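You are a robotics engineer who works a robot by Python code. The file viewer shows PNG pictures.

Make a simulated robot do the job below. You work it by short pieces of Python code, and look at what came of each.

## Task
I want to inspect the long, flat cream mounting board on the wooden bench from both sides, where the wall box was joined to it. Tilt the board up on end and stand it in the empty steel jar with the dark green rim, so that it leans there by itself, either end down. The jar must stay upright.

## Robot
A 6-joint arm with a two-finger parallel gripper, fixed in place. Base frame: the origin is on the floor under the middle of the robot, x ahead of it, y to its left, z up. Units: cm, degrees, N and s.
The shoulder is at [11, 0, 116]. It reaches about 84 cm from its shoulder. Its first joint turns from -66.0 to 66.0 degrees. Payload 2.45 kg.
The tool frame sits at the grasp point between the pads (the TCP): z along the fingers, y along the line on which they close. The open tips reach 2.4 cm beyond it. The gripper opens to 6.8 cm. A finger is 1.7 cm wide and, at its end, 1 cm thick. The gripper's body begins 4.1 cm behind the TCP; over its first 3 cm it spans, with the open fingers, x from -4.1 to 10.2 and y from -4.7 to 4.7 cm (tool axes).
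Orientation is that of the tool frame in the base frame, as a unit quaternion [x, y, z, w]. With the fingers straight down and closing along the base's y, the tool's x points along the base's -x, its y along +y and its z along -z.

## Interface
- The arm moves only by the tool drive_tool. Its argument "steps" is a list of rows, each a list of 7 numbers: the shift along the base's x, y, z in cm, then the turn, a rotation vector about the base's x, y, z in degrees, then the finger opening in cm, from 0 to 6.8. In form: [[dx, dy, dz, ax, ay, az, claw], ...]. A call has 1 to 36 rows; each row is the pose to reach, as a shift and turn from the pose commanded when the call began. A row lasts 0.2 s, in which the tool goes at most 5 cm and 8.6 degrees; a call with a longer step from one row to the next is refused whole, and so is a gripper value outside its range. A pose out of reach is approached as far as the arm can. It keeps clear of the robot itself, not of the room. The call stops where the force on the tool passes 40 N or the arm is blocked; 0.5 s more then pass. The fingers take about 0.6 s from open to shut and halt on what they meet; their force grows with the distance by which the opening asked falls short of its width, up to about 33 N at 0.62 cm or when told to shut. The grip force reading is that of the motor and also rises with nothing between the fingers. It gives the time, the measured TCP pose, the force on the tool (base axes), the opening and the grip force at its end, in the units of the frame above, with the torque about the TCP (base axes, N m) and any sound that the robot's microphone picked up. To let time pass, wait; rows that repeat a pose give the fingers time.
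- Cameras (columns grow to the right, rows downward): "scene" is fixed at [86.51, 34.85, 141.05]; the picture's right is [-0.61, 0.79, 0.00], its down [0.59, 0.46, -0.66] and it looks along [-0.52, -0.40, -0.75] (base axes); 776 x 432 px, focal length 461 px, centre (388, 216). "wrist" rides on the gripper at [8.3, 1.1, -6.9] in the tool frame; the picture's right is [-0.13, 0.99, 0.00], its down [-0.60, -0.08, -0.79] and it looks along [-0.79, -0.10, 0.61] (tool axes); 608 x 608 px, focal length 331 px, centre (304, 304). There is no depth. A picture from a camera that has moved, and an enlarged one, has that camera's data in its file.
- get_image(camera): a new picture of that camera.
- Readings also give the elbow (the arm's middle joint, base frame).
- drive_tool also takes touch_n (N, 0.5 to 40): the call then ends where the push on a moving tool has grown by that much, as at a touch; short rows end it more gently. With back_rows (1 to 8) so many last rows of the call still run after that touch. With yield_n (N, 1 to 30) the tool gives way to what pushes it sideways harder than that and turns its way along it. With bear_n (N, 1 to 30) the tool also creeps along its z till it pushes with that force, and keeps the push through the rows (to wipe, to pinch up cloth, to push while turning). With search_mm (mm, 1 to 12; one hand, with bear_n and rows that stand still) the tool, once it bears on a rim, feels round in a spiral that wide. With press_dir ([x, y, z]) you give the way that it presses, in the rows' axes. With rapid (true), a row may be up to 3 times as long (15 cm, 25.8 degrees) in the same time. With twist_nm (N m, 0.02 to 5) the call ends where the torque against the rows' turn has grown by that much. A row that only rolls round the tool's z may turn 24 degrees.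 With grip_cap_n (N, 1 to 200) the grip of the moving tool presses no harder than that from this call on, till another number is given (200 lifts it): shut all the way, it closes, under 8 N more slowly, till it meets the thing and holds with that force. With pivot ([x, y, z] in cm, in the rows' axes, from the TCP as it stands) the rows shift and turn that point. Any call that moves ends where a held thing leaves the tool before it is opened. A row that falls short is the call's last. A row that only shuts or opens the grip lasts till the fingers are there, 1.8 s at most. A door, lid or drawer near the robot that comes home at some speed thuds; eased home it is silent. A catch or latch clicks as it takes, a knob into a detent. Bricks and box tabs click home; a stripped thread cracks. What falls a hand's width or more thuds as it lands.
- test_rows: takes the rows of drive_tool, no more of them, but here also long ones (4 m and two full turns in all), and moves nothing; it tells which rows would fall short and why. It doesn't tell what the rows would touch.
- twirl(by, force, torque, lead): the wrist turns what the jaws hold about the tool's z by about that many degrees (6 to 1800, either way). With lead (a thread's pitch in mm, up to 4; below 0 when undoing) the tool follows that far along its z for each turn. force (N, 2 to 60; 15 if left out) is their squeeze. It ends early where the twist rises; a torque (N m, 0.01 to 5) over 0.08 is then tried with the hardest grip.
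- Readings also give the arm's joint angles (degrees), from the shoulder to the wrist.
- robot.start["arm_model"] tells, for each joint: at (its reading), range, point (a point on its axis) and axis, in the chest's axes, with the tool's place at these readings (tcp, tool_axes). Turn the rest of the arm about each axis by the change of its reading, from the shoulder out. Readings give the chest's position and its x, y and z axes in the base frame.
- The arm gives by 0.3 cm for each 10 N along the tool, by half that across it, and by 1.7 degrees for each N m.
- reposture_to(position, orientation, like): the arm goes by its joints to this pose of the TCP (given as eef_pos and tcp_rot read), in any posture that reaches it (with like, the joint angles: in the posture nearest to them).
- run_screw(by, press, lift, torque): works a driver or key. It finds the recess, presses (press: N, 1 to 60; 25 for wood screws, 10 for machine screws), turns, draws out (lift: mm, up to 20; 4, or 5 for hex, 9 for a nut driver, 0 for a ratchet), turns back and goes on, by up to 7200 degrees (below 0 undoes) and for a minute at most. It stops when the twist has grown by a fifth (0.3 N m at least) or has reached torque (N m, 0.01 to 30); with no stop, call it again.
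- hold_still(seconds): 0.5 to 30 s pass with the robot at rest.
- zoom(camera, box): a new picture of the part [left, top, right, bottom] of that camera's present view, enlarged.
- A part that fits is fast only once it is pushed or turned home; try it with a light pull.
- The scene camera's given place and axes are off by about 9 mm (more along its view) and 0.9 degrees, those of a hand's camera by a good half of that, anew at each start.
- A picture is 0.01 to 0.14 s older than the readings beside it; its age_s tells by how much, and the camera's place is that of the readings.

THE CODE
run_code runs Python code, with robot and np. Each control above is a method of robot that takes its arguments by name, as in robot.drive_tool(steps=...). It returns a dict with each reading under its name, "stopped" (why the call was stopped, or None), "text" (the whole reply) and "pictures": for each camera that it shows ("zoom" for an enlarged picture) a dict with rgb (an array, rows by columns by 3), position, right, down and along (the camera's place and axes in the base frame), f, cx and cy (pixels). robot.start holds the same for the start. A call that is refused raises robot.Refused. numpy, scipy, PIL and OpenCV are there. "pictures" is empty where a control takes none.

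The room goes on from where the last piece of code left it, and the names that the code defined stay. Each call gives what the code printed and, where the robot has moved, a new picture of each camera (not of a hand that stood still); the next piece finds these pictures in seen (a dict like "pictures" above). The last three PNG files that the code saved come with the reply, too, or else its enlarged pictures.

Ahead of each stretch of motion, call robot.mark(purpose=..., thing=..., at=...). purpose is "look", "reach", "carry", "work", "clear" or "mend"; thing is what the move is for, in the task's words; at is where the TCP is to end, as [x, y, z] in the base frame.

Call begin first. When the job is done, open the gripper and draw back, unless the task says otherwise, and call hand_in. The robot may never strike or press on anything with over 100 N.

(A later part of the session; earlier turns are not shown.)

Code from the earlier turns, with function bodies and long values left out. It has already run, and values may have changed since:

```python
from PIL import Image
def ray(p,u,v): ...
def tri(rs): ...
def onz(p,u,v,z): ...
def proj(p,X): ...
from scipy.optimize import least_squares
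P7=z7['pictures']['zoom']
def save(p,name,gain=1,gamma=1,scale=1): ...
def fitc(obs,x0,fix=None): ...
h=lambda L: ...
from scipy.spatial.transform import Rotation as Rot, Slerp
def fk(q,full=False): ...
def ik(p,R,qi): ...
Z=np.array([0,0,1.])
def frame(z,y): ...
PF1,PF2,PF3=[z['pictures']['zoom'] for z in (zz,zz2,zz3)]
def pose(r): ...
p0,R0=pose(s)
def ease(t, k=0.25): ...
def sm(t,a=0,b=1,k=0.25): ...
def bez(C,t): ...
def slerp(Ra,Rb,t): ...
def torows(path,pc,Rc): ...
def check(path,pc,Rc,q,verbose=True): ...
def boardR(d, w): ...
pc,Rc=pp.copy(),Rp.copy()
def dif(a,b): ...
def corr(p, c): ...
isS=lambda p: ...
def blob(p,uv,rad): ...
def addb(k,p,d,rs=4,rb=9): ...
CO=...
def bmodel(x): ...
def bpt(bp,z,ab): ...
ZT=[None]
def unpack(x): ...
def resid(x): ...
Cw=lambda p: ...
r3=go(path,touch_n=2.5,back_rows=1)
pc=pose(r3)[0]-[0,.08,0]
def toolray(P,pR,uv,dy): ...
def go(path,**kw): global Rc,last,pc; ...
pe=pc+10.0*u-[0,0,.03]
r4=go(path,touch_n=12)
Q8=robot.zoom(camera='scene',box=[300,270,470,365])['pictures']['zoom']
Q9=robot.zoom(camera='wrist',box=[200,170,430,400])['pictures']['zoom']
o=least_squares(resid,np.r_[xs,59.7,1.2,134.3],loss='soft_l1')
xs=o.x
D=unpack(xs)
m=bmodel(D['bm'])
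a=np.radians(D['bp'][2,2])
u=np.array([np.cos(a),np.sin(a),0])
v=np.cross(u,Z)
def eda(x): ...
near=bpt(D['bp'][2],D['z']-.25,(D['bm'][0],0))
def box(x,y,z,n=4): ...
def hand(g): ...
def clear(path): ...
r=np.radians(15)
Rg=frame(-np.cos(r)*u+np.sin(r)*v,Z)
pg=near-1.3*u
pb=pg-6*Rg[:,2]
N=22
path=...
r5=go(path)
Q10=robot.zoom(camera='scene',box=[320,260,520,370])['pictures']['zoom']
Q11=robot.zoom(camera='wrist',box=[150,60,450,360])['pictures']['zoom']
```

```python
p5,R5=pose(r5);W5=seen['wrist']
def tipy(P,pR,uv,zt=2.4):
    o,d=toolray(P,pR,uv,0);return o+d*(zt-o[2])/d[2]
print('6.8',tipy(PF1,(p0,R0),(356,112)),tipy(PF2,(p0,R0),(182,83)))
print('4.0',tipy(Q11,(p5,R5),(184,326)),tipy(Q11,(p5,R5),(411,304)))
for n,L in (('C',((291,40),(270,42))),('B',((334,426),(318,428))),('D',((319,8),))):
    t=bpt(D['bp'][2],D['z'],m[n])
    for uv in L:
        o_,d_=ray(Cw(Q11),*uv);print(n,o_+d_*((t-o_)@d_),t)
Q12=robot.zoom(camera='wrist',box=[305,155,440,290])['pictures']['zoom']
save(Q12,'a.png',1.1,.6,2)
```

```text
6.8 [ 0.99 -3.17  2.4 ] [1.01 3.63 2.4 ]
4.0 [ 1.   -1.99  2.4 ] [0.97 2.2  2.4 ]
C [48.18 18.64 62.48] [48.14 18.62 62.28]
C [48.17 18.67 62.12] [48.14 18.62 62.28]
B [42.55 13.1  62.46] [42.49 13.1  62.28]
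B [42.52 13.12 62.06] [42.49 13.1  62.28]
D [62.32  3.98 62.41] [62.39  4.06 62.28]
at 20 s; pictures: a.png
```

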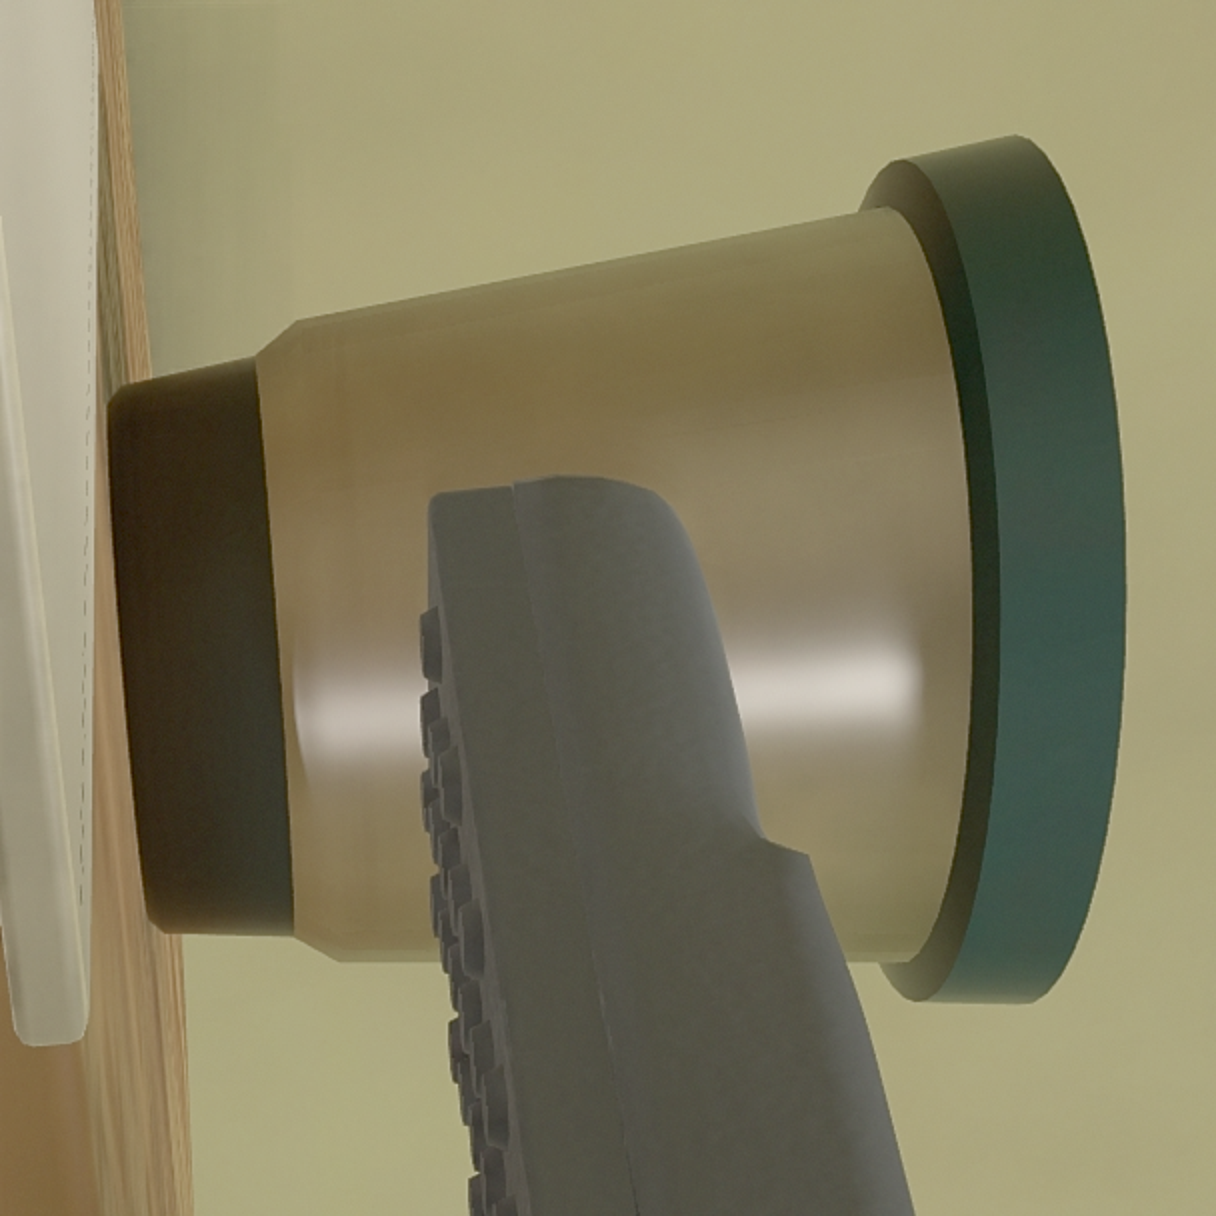

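```python
pg[2]=62.28
N=8
path=[(bez([pc,(pc+pg)/2+[0,0,.12],pg],float(ease(t))),Rg,4.0-2.0*float(sm(t,.3,1))) for t in np.arange(1,N+1)/N]+[(pg,Rg,0.9),(pg,Rg,0.0)]
print(clear(path).T)
r6=go(path)
Q13=robot.zoom(camera='scene',box=[320,260,520,370])['pictures']['zoom']
```

```text
[[ 6.98  6.25  5.29  4.32  3.35  2.38  1.65  1.41  1.41  1.41]
 [22.67 22.09 21.32 20.57 19.84 19.13 18.6  18.43 18.43 18.43]
 [ 2.43  1.94  1.58  1.35  1.08  0.82  0.58  0.5   0.    0.  ]]
time_s: 23.1
eef_pos: [46.25, 14.97, 62.16]
tcp_rot: [0.615, 0.351, 0.348, 0.615]
wrist_force: [0.6, 0.4, -0.6]
mean force: [-0.18, 0.05, -0.38]
moment: [-0.01, 0.02, 0.0]
grip_width: 0.37
grasp_force: 33.0
joint angles: [-50.1, 123.5, 0.0, 50.5, -99.0, 89.0, -96.0]
elbow: [26.71, 19.08, 96.12]
joints allow a turn about the tool's z of: [260.0, -70.0]
chest position: [10.98, -0.08, 116.04]
chest axes: [[1.0, 0.0, 0.0], [0.0, 1.0, 0.0], [0.0, 0.0, 1.0]]
stopped None cmd [46.22 14.93 62.28] err [ 0.03  0.04 -0.12] [-0.12  0.21 -0.16]
at 23 s; pictures: scene, wrist, 048_zoom.png
```

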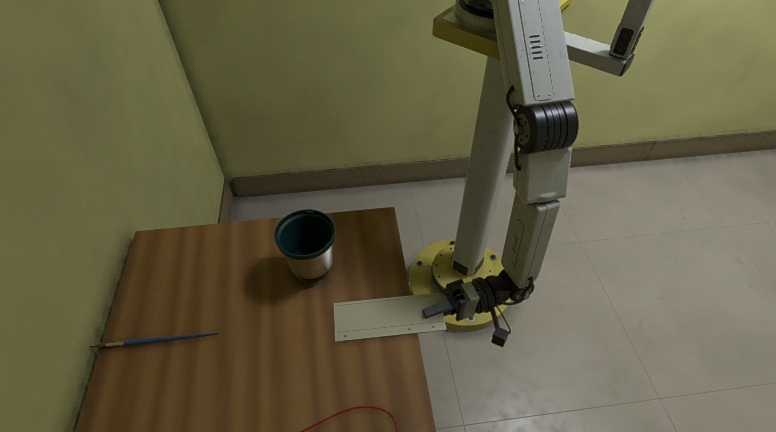

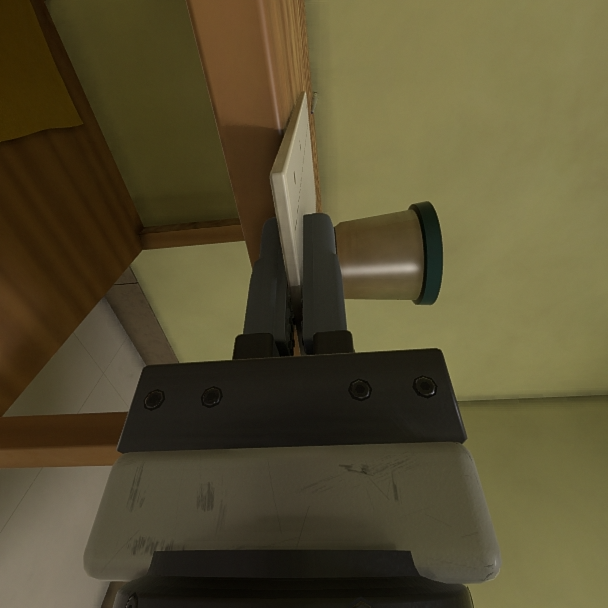

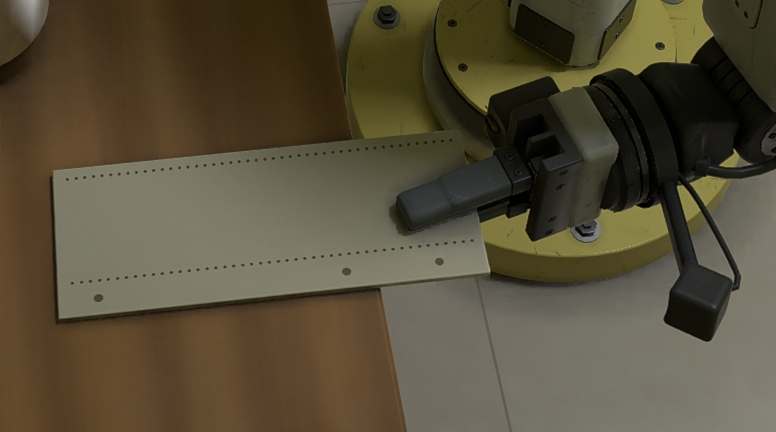

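```python
p6,R6=pose(r6);W6=seen['wrist']
L,Wd=D['bm'][:2]
farT=R6.T@(bpt(D['bp'][2],p6[2],(0,0))-p6);farT[1]=0
dt=Rg.T@(-u);wt=Rg.T@v;print(farT,dt,wt)
jar=np.r_[D['jar'],0]
for yaw in (44,20,0,-20,-45,-70):
    w=np.array([np.cos(np.radians(yaw)),np.sin(np.radians(yaw)),0]);Rf=boardR(-Z,w)
    q=np.array([8,32,0,123,-60,20,-110.])
    out=[]
    for zb in (76,70,64.5):
        q,e=ik(jar+[0,0,zb]-Rf@farT,Rf,q);out.append(q[4:].round(0))
    for sgn in (1,-1):
        Rl=Rot.from_rotvec(w*np.radians(16*sgn)).as_matrix()@Rf
        out.append(ik(jar+[0,0,64.5]-Rl@farT,Rl,q)[0][4:].round(0))
    print(yaw,*out)
```

```text
[-4.93  0.   18.44] [-0.26  0.    0.97] [0.97 0.   0.26]
44 [-150.  -28.  -90.] [-141.  -22.  -99.] [-131.  -18. -110.] [-151.  -45.  -89.] [ -66.   -7. -172.]
20 [-152.  -20.  -63.] [-138.  -14.  -78.] [-117.  -10.  -99.] [-139.  -34.  -82.] [-148.   15.  -59.]
0 [-164.  -15.  -31.] [-149.   -8.  -46.] [-106.   -4.  -89.] [-122.  -25.  -81.] [-103.   16.  -82.]
-20 [  -7.   14. -167.] [ -16.    6. -158.] [ -73.    2. -101.] [-94. -17. -90.] [-68.  22. -97.]
-45 [ -27.   19. -121.] [ -42.   13. -105.] [-65.   9. -82.] [ -38.  -15. -118.] [-43.  33. -99.]
-70 [-30.  27. -92.] [-39.  21. -82.] [-50.  17. -71.] [-164.   16.   40.] [-30.  44. -91.]
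at 23 s; pictures: none, as the robot has not moved
```

```python
yaw=-66
w=np.array([np.cos(np.radians(yaw)),np.sin(np.radians(yaw)),0]);Rf=boardR(-Z,w)
pf=jar+[0,0,75.8]-Rf@farT
BP=np.array([farT-dt*a+wt*b for a in np.linspace(0,L,12) for b in np.linspace(-Wd/2,Wd/2,5)])
N=27
path=[(bez([pc,pc+[0,0,14],pc*[1,1,0]+[2,-4,pf[2]+2],pf+[0,0,3.5],pf],float(ease(t))),slerp(Rc,Rf,float(sm(t,0.1,.93,.2))),0) for t in np.arange(1,N+1)/N]
check(path,pc,Rc,r6['joint angles'])
for p,R,g in path:
    H=BP@R.T+p
    print(p,p+R@farT,round(H[:,2].min()-62.28,1),np.hypot(np.clip(np.linalg.norm(H[:,:2]-D['jar'],axis=1)-5.65,0,None),np.clip(H[:,2]-73.8,0,None)).min().round(1))
print(robot.test_rows(steps=torows(path,pc,Rc))['text'])
```

```text
0 [46.22 14.93 62.49] [-50. 123.   0.  51. -99.  89. -96.] 0.0
3 [46.27 14.84 65.67] [-50. 115.   0.  63. -98.  89. -91.] 0.0
6 [46.62 13.91 73.03] [-49.  98.   0.  83. -91.  85. -79.] 0.0
9 [47.53 11.07 81.7 ] [-43.  77.   0. 101. -84.  76. -67.] 0.0
12 [48.85  6.39 88.84] [-34.  58.   0. 113. -81.  64. -62.] 0.0
15 [50.4   0.45 93.7 ] [-21.  43.   0. 119. -76.  51. -63.] 0.0
18 [51.87 -5.56 95.96] [ -6.  35.   0. 119. -64.  38. -72.] 0.0
21 [52.82 -9.61 95.88] [  5.  34.   0. 115. -42.  28. -88.] 0.0
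24 [ 53.03 -10.54  95.09] [  9.  35.   0. 114. -30.  26. -96.] 0.0
26 [ 53.04 -10.57  94.89] [  9.  36.   0. 114. -30.  25. -96.] 0.0
max step 3.0922827690072663 7.384190804239098
[46.22 14.93 62.49] [59.58  1.29 62.49] 0.2 4.2
[46.23 14.93 63.11] [59.58  1.29 63.11] 0.8 4.2
[46.24 14.9  64.16] [59.58  1.25 64.15] 1.9 4.2
[46.27 14.84 65.67] [59.41  1.   65.47] 3.1 3.9
[46.33 14.69 67.66] [59.01  0.44 67.  ] 4.5 3.3
[46.44 14.41 70.12] [58.39 -0.41 68.71] 6.1 2.4
[46.62 13.91 73.03] [57.56 -1.54 70.54] 7.6 1.3
[46.87 13.18 76.02] [56.58 -2.8  72.2 ] 9.0 0.3
[47.17 12.23 78.93] [55.65 -4.05 73.69] 10.3 0.0
[47.53 11.07 81.7 ] [54.78 -5.27 75.01] 11.4 0.0
[47.93  9.7  84.3 ] [53.99 -6.46 76.14] 12.4 0.9
[48.37  8.13 86.69] [53.29 -7.61 77.07] 13.2 1.7
[48.85  6.39 88.84] [52.7 -8.7 77.8] 13.9 2.4
[49.36  4.5  90.74] [52.23 -9.71 78.32] 14.4 2.9
[49.88  2.51 92.36] [ 51.87 -10.63  78.65] 14.8 3.2
[50.4   0.45 93.7 ] [ 51.64 -11.42  78.79] 15.0 3.5
[50.92 -1.62 94.74] [ 51.53 -12.05  78.76] 15.1 3.5
[51.41 -3.65 95.49] [ 51.54 -12.5   78.58] 15.0 3.5
[51.87 -5.56 95.96] [ 51.67 -12.71  78.26] 14.9 3.4
[52.28 -7.28 96.15] [ 51.9  -12.64  77.83] 14.7 3.2
[52.6  -8.67 96.1 ] [ 52.21 -12.22  77.34] 14.5 3.0
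[52.82 -9.61 95.88] [ 52.53 -11.64  76.9 ] 14.3 2.8
[ 52.94 -10.16  95.6 ] [ 52.79 -11.1   76.53] 14.1 2.6
[ 53.01 -10.44  95.32] [ 52.96 -10.7   76.23] 13.9 2.4
[ 53.03 -10.54  95.09] [ 53.03 -10.55  76.  ] 13.7 2.2
[ 53.04 -10.57  94.94] [ 53.04 -10.58  75.85] 13.6 2.1
[ 53.04 -10.57  94.89] [ 53.04 -10.58  75.8 ] 13.5 2.0
every row is in reach
at 23 s; pictures: scene, wrist
```

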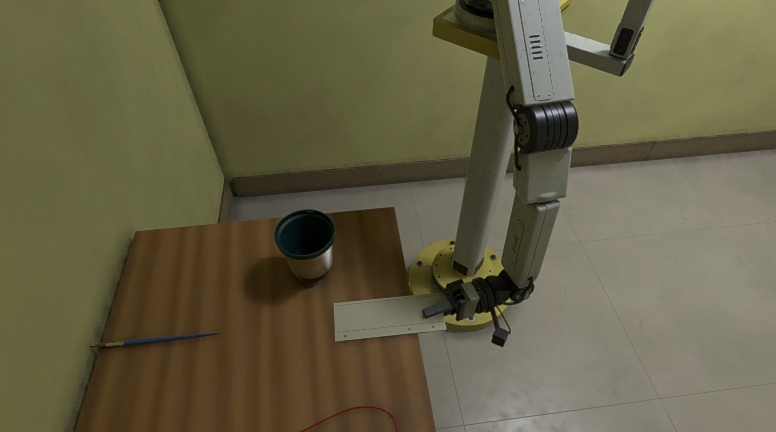

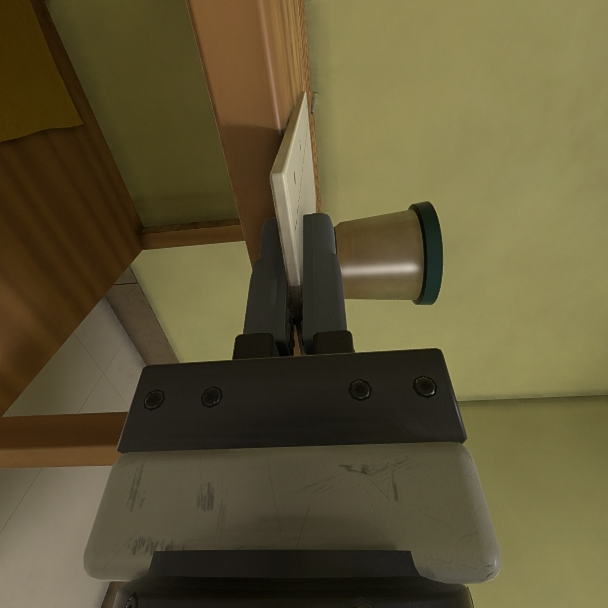

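```python
f0=pc+Rc@farT;f1=jar+[0,0,75.8]
path=[]
for t in np.arange(1,N+1)/N:
    R=slerp(Rc,Rf,float(sm(t,0.1,.95,.2)))
    f=bez([f0,f0+[0,0,14],f0*[1,1,0]+[0,0,83],f1+[0,0,5],f1],float(ease(t)))
    path.append((f-R@farT,R,0))
check(path,pc,Rc,r6['joint angles'])
cl=[]
for p,R,g in path:
    H=BP@R.T+p
    cl.append(np.hypot(np.clip(np.linalg.norm(H[:,:2]-D['jar'],axis=1)-5.65,0,None),np.clip(H[:,2]-73.8,0,None)).min())
print(np.array(cl))
tt=robot.test_rows(steps=torows(path,pc,Rc))['text'];print(tt)
if min(cl[:20])>3 and 'every row' in tt:
    robot.mark(purpose='carry',thing='cream mounting board',at=[float(x) for x in pf-[0,0,11.3]])
    r7=go(path)
    Q14=robot.zoom(camera='scene',box=[230,100,390,290])['pictures']['zoom']
    Q15=robot.zoom(camera='wrist',box=[190,50,410,270])['pictures']['zoom']
    save(Q14,'a.png',1.1,.6,2);save(Q15,'b.png',1.1,.5,2)
```

```text
0 [46.22 14.93 62.48] [-50. 123.   0.  51. -99.  89. -96.] 0.0
3 [46.42 15.12 65.6 ] [-50. 115.   0.  62. -98.  89. -92.] 0.0
6 [48.4  16.44 73.23] [-49.  98.   0.  77. -91.  85. -84.] 0.0
9 [51.43 16.39 82.22] [-45.  79.   0.  88. -81.  78. -79.] 0.0
12 [53.67 13.28 89.42] [-38.  62.   0.  97. -73.  69. -75.] 0.0
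15 [54.74  7.45 94.34] [-28.  48.   0. 105. -65.  58. -73.] 0.0
18 [54.61 -0.08 96.64] [-14.  38.   0. 111. -57.  44. -75.] 0.0
21 [53.67 -7.38 96.37] [  1.  34.   0. 114. -43.  31. -86.] 0.0
24 [ 53.06 -10.47  95.18] [  9.  35.   0. 114. -31.  26. -96.] 0.0
26 [ 53.04 -10.57  94.89] [  9.  36.   0. 114. -30.  25. -96.] 0.0
max step 3.3411298494722246 7.210445138257005
[4.19 4.19 4.19 4.2  4.23 4.27 4.29 4.3  4.24 4.17 4.26 4.43 4.59 4.69
 4.73 4.7  4.61 4.47 4.28 3.98 3.61 3.23 2.87 2.55 2.27 2.07 2.  ]
every row is in reach
time_s: 28.9
eef_pos: [53.0, -10.5, 95.07]
tcp_rot: [0.831, -0.541, 0.109, 0.072]
wrist_force: [0.2, -0.7, -0.8]
moment: [-0.01, 0.02, -0.02]
grip_width: 0.37
grasp_force: 33.1
joint angles: [9.0, 35.5, 0.0, 113.9, -30.4, 25.5, -96.0]
elbow: [31.57, -3.28, 139.86]
joints allow a turn about the tool's z of: [270.0, -70.0]
chest position: [10.98, -0.08, 116.04]
chest axes: [[1.0, 0.0, 0.0], [0.0, 1.0, 0.0], [0.0, 0.0, 1.0]]
stopped None cmd [ 53.04 -10.57  94.89] err [-0.04  0.07  0.18] [-0.05  0.09 -0.14]
at 29 s; pictures: scene, wrist, a.png, b.png
```

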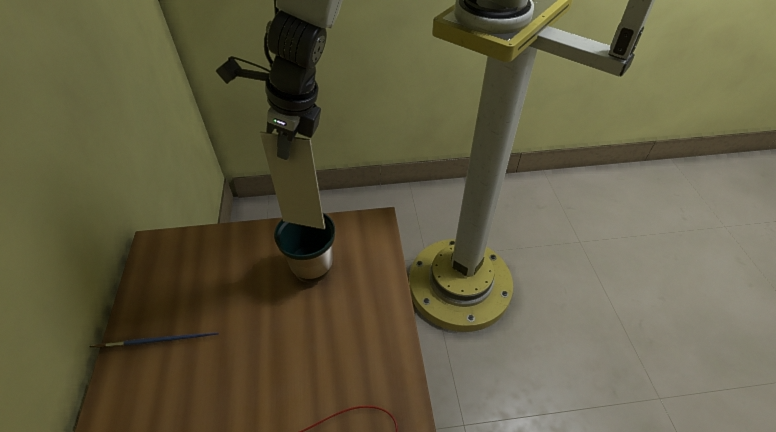

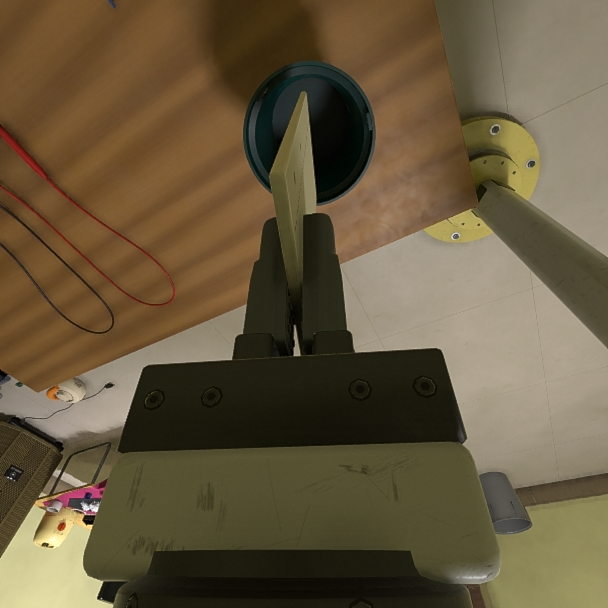

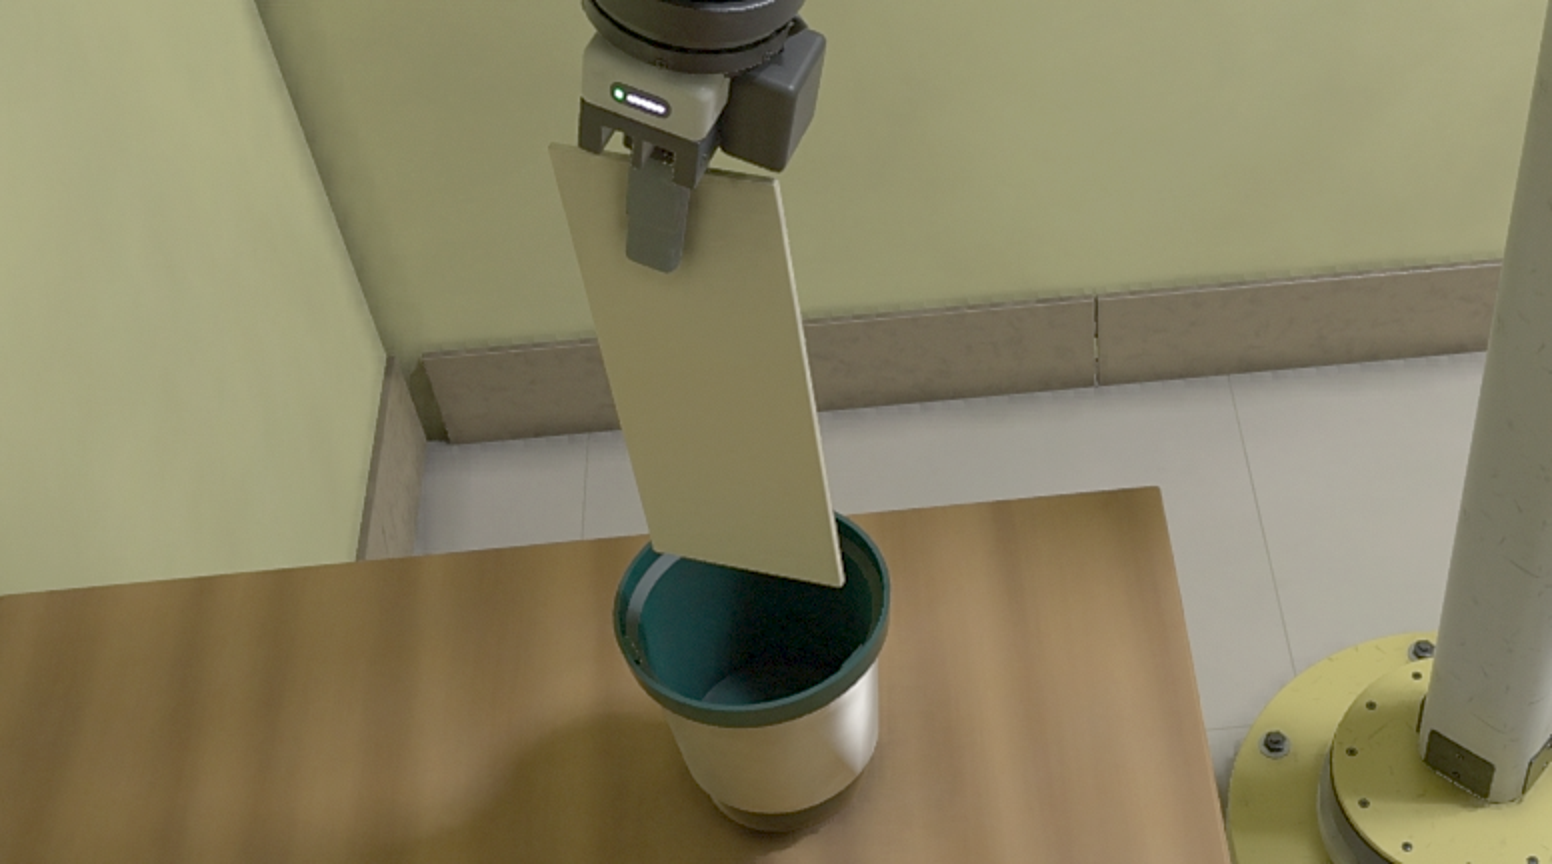

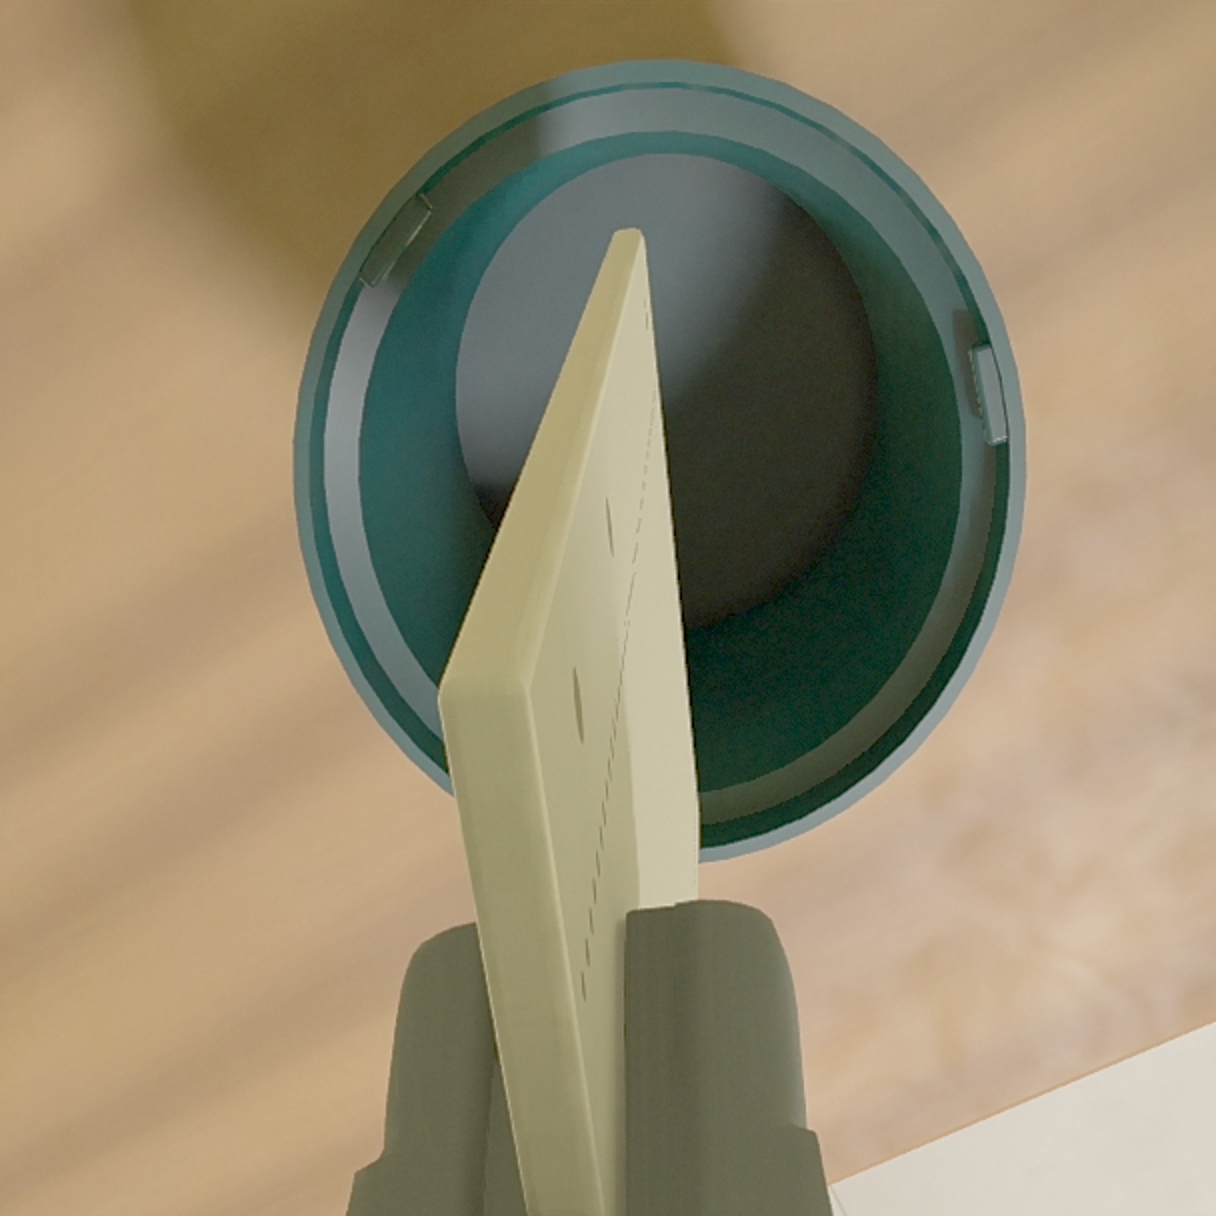

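```python
p7,R7=pose(r7)
CO['rim'].append((Q15,h([(293,460),(318,315),(400,175),(520,88),(660,59),(810,95),(930,195),(1005,335),(1026,470),(995,630),(910,760),(800,838),(710,861),(440,787),(350,680),(305,560)])))
CO['bore'].append((Q15,h([(359,450),(385,320),(450,215),(545,150),(655,131),(780,160),(880,240),(945,360),(962,470),(935,610),(860,720),(770,775),(710,790),(430,685),(375,565)])))
CO['floor'].append((Q15,h([(456,390),(480,275),(550,192),(665,153),(780,187),(855,280),(879,390),(850,510),(780,592),(690,628),(495,525)])))
ZT[0]=62.45
o=least_squares(resid,xs,loss='soft_l1');xs=o.x;D=unpack(xs);m=bmodel(D['bm'])
for k,a in D.items(): print(k,a)
print(np.abs(o.fun).max())
cor={'D':farT+wt*Wd/2,'A':farT-wt*Wd/2,'C':farT+wt*Wd/2-dt*L,'B':farT-wt*Wd/2-dt*L}
for n,c in cor.items(): print(n,p7+R7@c,proj(Cw(Q14),p7+R7@(c-[0,.2,0]))*2,proj(Cw(Q15),p7+R7@(c+[0,.2,0]))*2)
Dd=tri([ray(Cw(Q14),654/2,547/2),ray(Cw(Q15),628/2,228/2)]);Aa=tri([ray(Cw(Q14),842/2,586/2),ray(Cw(Q15),686/2,795/2)]);Cc=tri([ray(Cw(Q14),550/2,143/2),ray(Cw(Q15),484/2,688/2)])
print(Dd,Aa,Cc,(Dd[0]+Aa[0])/2)
```

```text
cs [-0.12 -0.14 -0.24  0.01  0.63  0.98]
cw [-0.04  0.43 -0.62 -0.01  0.35 -0.66]
bm [20.38  7.89  1.86  3.11 13.63  3.13 18.09  3.13  0.69 -3.38 19.86 -3.38
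  0.68  2.23 19.85  2.22]
z 62.39410557796818
edge [135.27 -26.39]
jar [ 53.24 -10.71]
circ [[73.67  5.63]
 [72.58  4.8 ]
 [64.5   4.1 ]
 [64.51  4.32]
 [62.05  3.68]]
bp [[ 68.55   3.81 135.35]
 [ 65.86  -5.09 134.57]
 [ 59.71   1.28 134.86]]
2.4075034846845966
D [ 54.57 -14.14  75.98] [658.51 545.97] [653.03 248.22]
A [51.38 -6.91 75.98] [844.46 583.18] [704.27 833.06]
C [ 54.6  -14.12  96.36] [553.8  142.93] [540.21 752.41]
B [51.41 -6.89 96.36] [779.98 181.02] [ 698.07 1887.83]
(array([ 54.78, -14.32,  75.77]), [0.011948715574082258, 0.011948715574093511]) (array([51.5 , -7.23, 75.38]), [0.10625600278825799, 0.10625600278826361]) (array([ 54.73, -14.34,  96.19]), [0.0026050232638897075, 0.0026050232638919757]) [ 53.14 -10.77  75.57]
at 29 s; pictures: none, as the robot has not moved
```

```python
zs=np.r_[0.25,np.arange(0.7,9.8,0.5),10.1,10.4,10.6,np.arange(10.75,11.8,0.125)]
path=[(pc+np.array([.06,.05,0])*min(1,d/3)-[0,0,d],Rc,0) for d in zs];print(len(path))
r8=go(path,touch_n=2.5)
Q16=robot.zoom(camera='scene',box=[230,130,390,290])['pictures']['zoom']
Q17=robot.zoom(camera='wrist',box=[190,40,440,290])['pictures']['zoom']
save(Q16,'a.png',1.1,.6,2);save(Q17,'b.png',1.1,.45,2)
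```

```text
32
time_s: 33.6
eef_pos: [52.99, -10.37, 85.65]
tcp_rot: [0.831, -0.54, 0.108, 0.071]
wrist_force: [-0.2, 0.3, -5.3]
moment: [0.02, 0.0, -0.02]
grip_width: 0.37
grasp_force: 33.0
joint angles: [8.8, 50.3, 0.0, 109.6, -46.9, 17.2, -78.1]
elbow: [36.96, -4.09, 133.94]
joints allow a turn about the tool's z of: [250.0, -90.0]
chest position: [10.98, -0.08, 116.04]
chest axes: [[1.0, 0.0, 0.0], [0.0, 1.0, 0.0], [0.0, 0.0, 1.0]]
stopped in row 21: the force on the tool changed by as much as was asked; the commanded pose now lies on the row's line, as far along as the tool got
stopped stopped in row 21: the force on the tool changed by as much as was asked; the commanded pose now lies on the row's line, as far along as the tool got cmd [ 52.99 -10.37  85.65] err [0. 0. 0.] [0. 0. 0.]
at 34 s; pictures: scene, wrist, a.png, b.png
```

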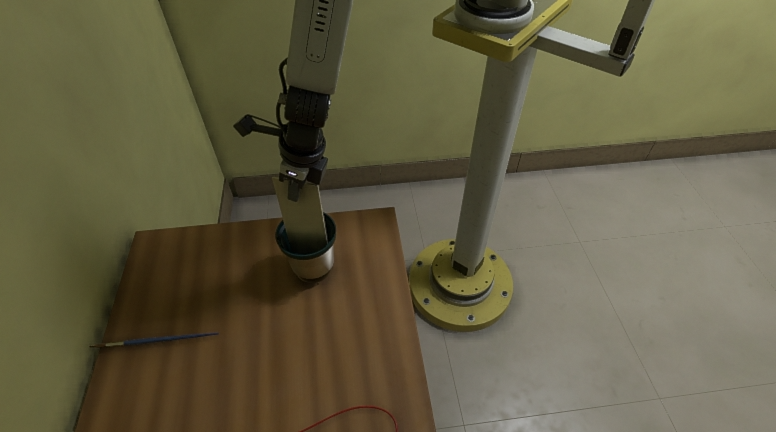

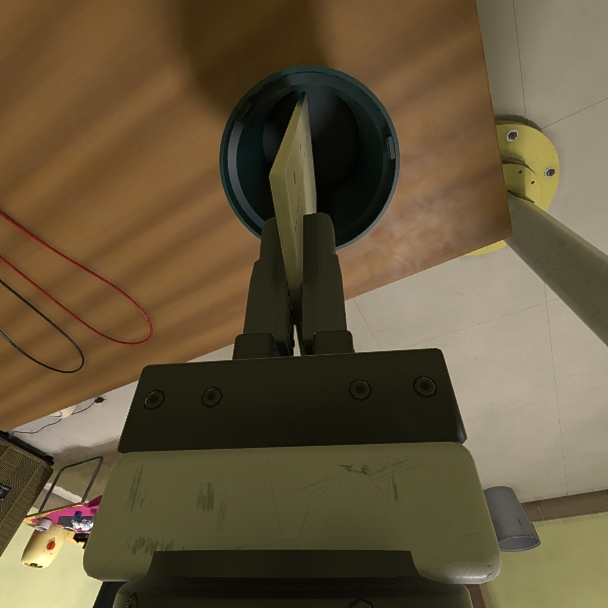

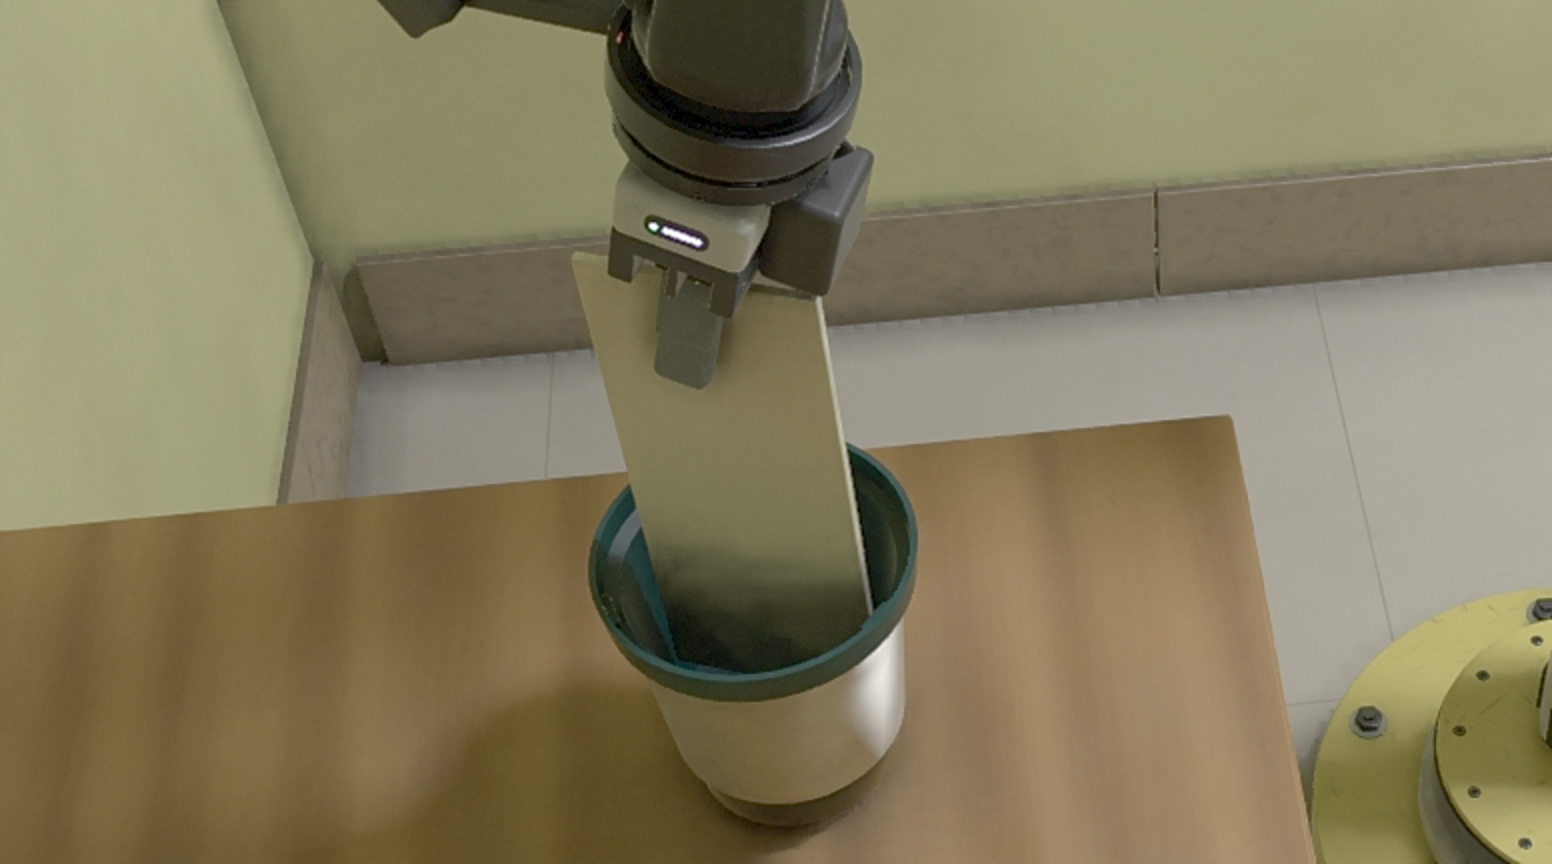

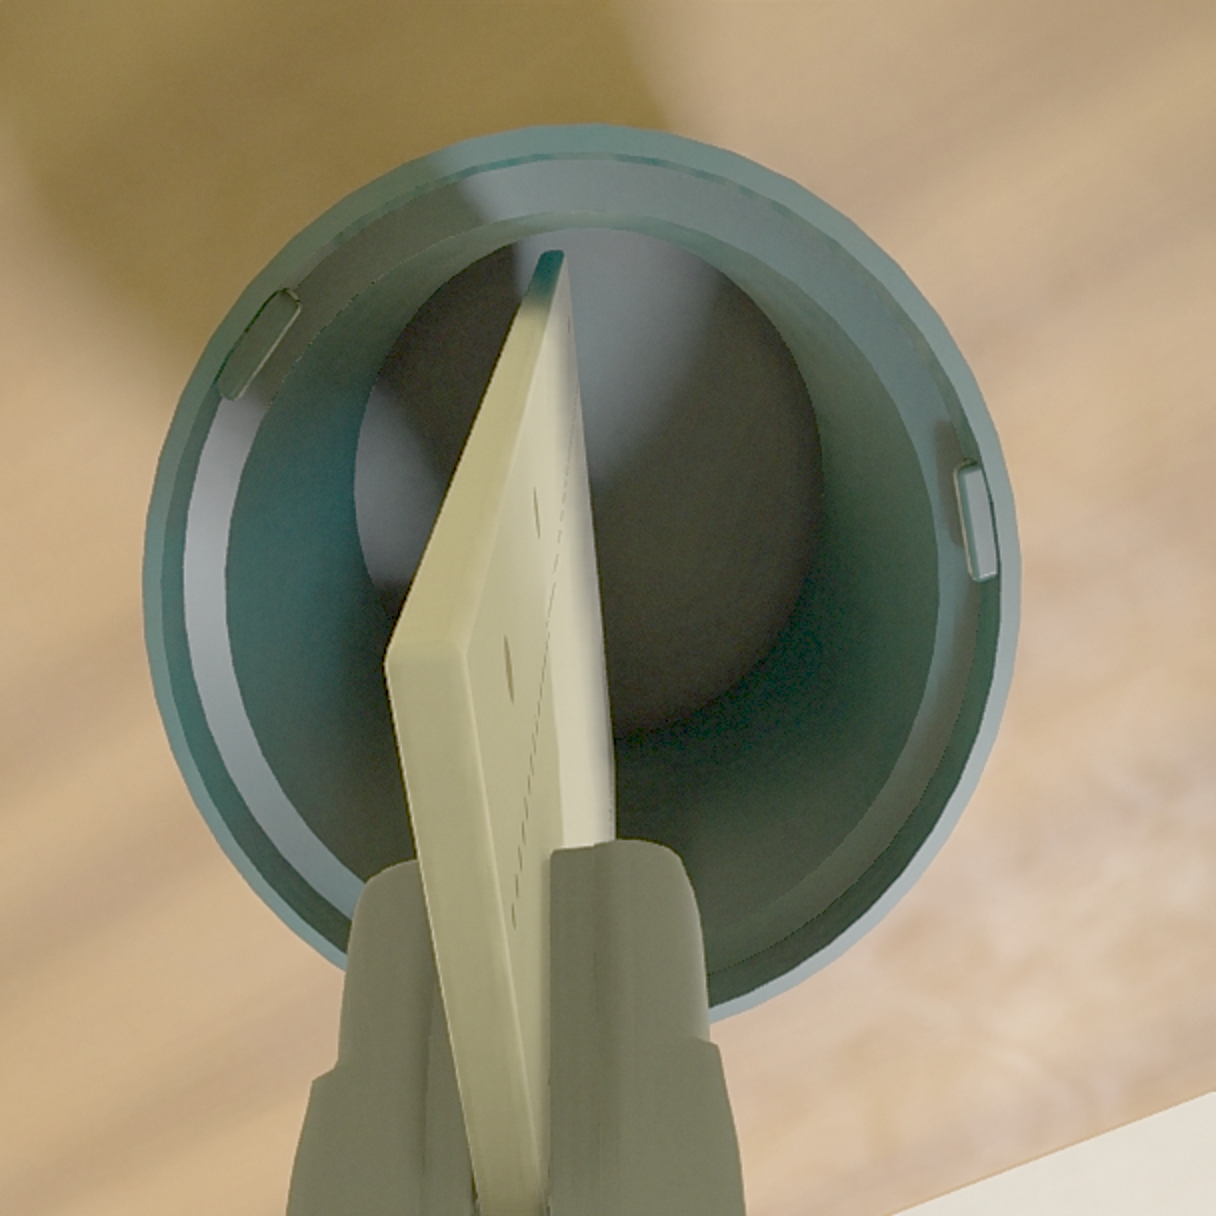

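```python
rr=robot.hold_still(seconds=0.6);print(rr['text'])
P7b=robot.zoom(camera='scene',box=[265,203,345,287])['pictures']['zoom']
rim17=h([(143,600),(170,440),(250,285),(400,165),(590,124),(770,170),(910,285),(995,440),(1021,590),(990,770),(900,910),(800,988),(715,1021),(340,968),(230,865),(165,735)])
fl17=h([(354,490),(375,380),(440,283),(520,240),(600,228),(700,256),(780,335),(823,470),(800,600),(730,695),(620,740),(375,595)])
print(fitc([(Cw(Q17),rim17)],[53,-10,73],lambda x:[*x,5.63]),fitc([(Cw(Q17),fl17)],[53,-10,64],lambda x:[*x,4.1]))
print(fitc([(Cw(Q15),CO['rim'][-1][1])],[53,-10,73],lambda x:[*x,5.63]),fitc([(Cw(Q15),CO['floor'][-1][1])],[53,-10,64],lambda x:[*x,4.1]))
print(tri([ray(Cw(Q16),677/2,660/2),ray(Cw(Q17),553/2,251/2)]))
g=lambda p:(np.clip((p['rgb'].mean(2)/p['rgb'][:,650:].mean()*.35),0,1)**.6*255).astype(np.uint8)
Image.fromarray(np.stack([g(P7),g(P7b),g(P7b)],-1)).resize((1552,864),Image.BICUBIC).save('a.png');save(P7b,'b.png',1.1,.5,2)
```

```text
time_s: 34.3
eef_pos: [53.0, -10.4, 85.67]
tcp_rot: [0.831, -0.541, 0.109, 0.072]
wrist_force: [0.0, 0.4, -2.8]
mean force: [-0.04, 0.16, -3.09]
moment: [-0.01, 0.0, 0.0]
grip_width: 0.37
grasp_force: 32.8
joint angles: [8.8, 50.3, 0.0, 109.6, -47.3, 17.3, -77.6]
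elbow: [36.96, -4.09, 133.94]
chest position: [10.98, -0.08, 116.04]
chest axes: [[1.0, 0.0, 0.0], [0.0, 1.0, 0.0], [0.0, 0.0, 1.0]]
(array([ 53.04, -10.34,  73.84,   5.63]), np.float64(0.05600819624696474)) (array([ 53.04, -10.24,  64.81,   4.1 ]), np.float64(0.052654840955188575))
(array([ 53.24, -10.72,  73.65,   5.63]), np.float64(0.04167161215582382)) (array([ 53.25, -10.72,  64.46,   4.1 ]), np.float64(0.05000604449871915))
(array([ 54.87, -13.9 ,  66.51]), [0.13768920109947472, 0.13768920109949062])
at 34 s; pictures: scene, wrist, a.png, b.png
```

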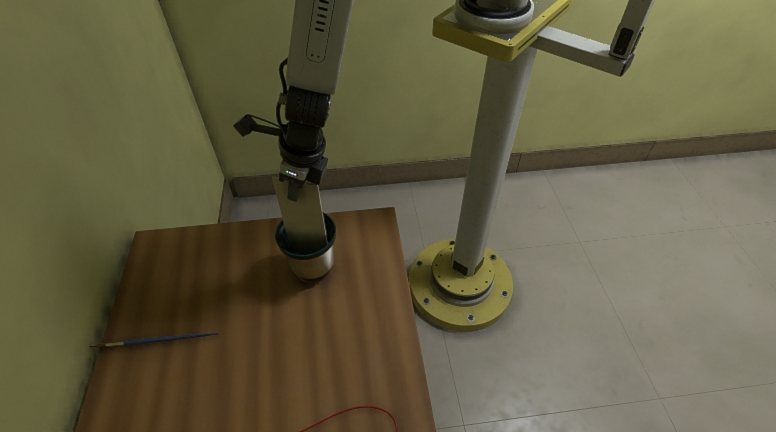

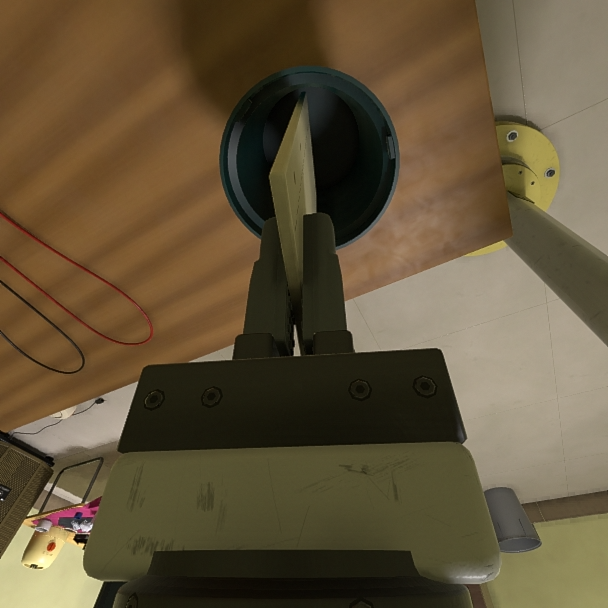

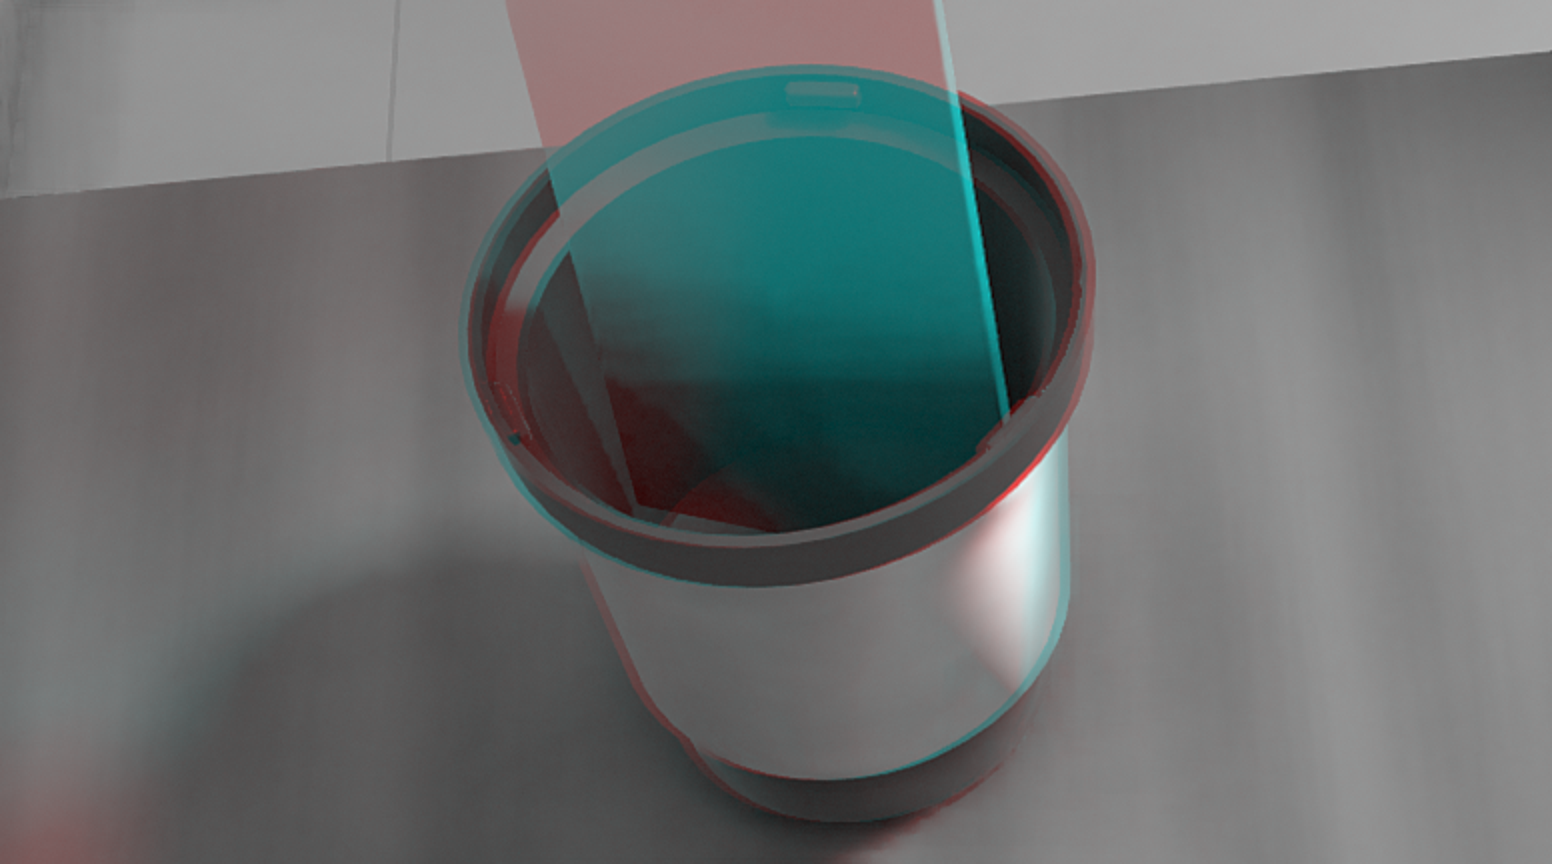

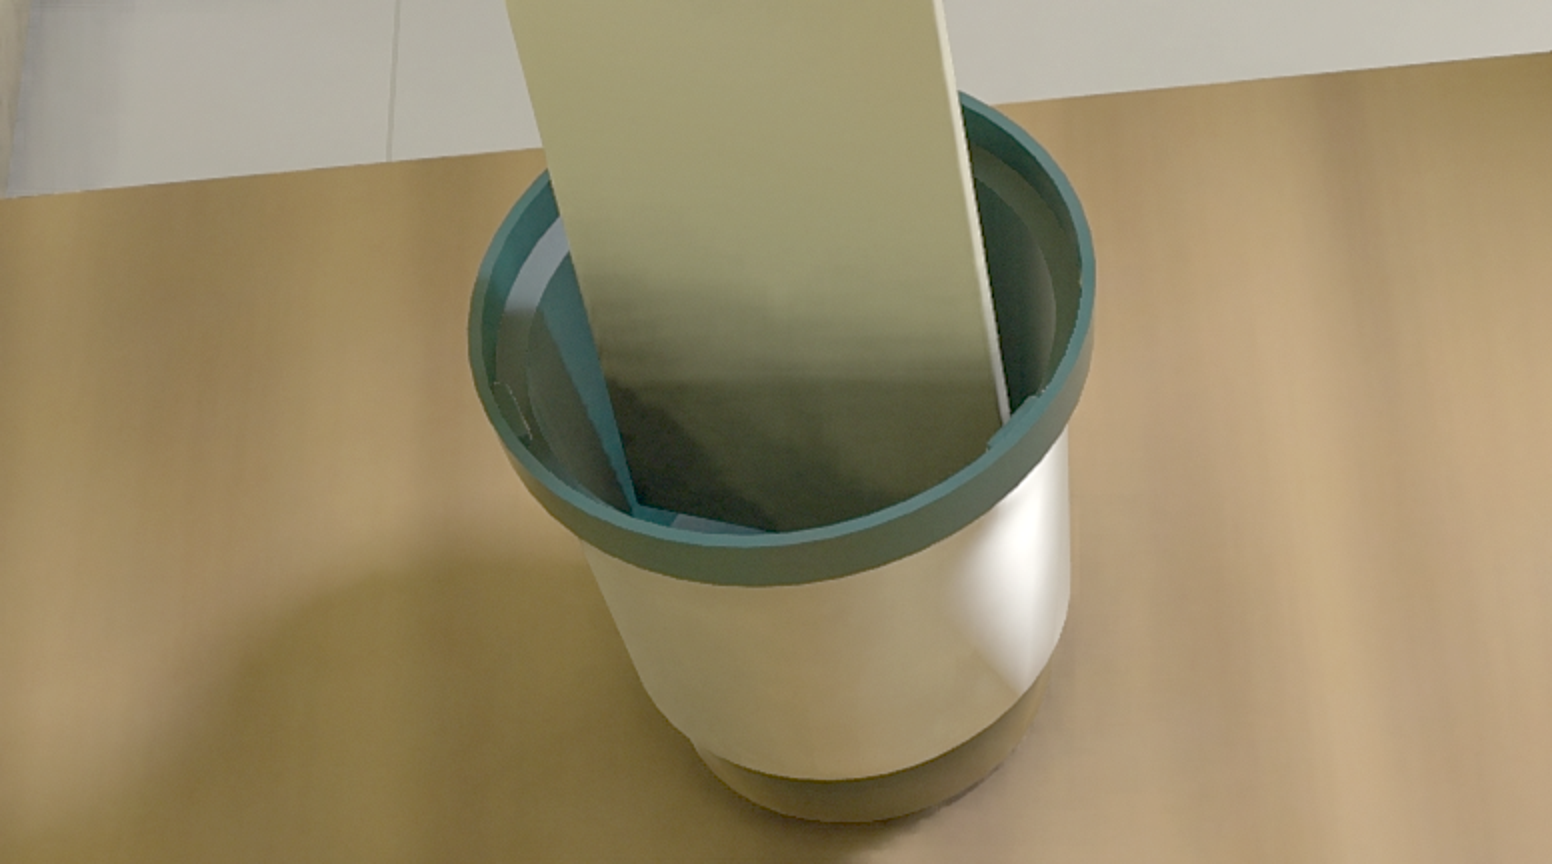

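```python
for i in range(2):
    rr=robot.hold_still(seconds=1.5);print(rr['mean force'],rr['eef_pos'],rr['moment'])
Q18=robot.zoom(camera='wrist',box=[255,70,365,215])['pictures']['zoom']
Q19=robot.zoom(camera='scene',box=[275,230,325,265])['pictures']['zoom']
for z in (66.3,66.6):
    d=onz(Cw(Q17),553/2,251/2,z);a=onz(Cw(Q17),604/2,755/2,z);print(d,a,np.linalg.norm(d[:2]-[53.04,-10.26]),np.linalg.norm(a[:2]-[53.04,-10.26]))
for uv in ((260,343),(977,520)):
    l=onz(Cw(Q17),uv[0]/2,uv[1]/2,73.6);print('lug az',np.degrees(np.arctan2(l[1]+10.34,l[0]-53.04)))
save(Q18,'a.png',1.2,.45,2);save(Q19,'b.png',1.2,.45,2)
```

```text
[-0.49, 0.24, -2.63] [53.01, -10.35, 85.7] [-0.02, 0.02, -0.04]
[-0.1, 0.16, -1.25] [53.0, -10.35, 85.72] [0.0, 0.02, -0.03]
[ 54.76 -13.81  66.3 ] [51.56 -6.73 66.3 ] 3.945573264695036 3.8304674741304656
[ 54.75 -13.84  66.6 ] [51.59 -6.83 66.6 ] 3.9708665313097584 3.7240289382637006
lug az -25.637008156015302
lug az -143.40895539427785
at 37 s; pictures: scene, wrist, a.png, b.png
```

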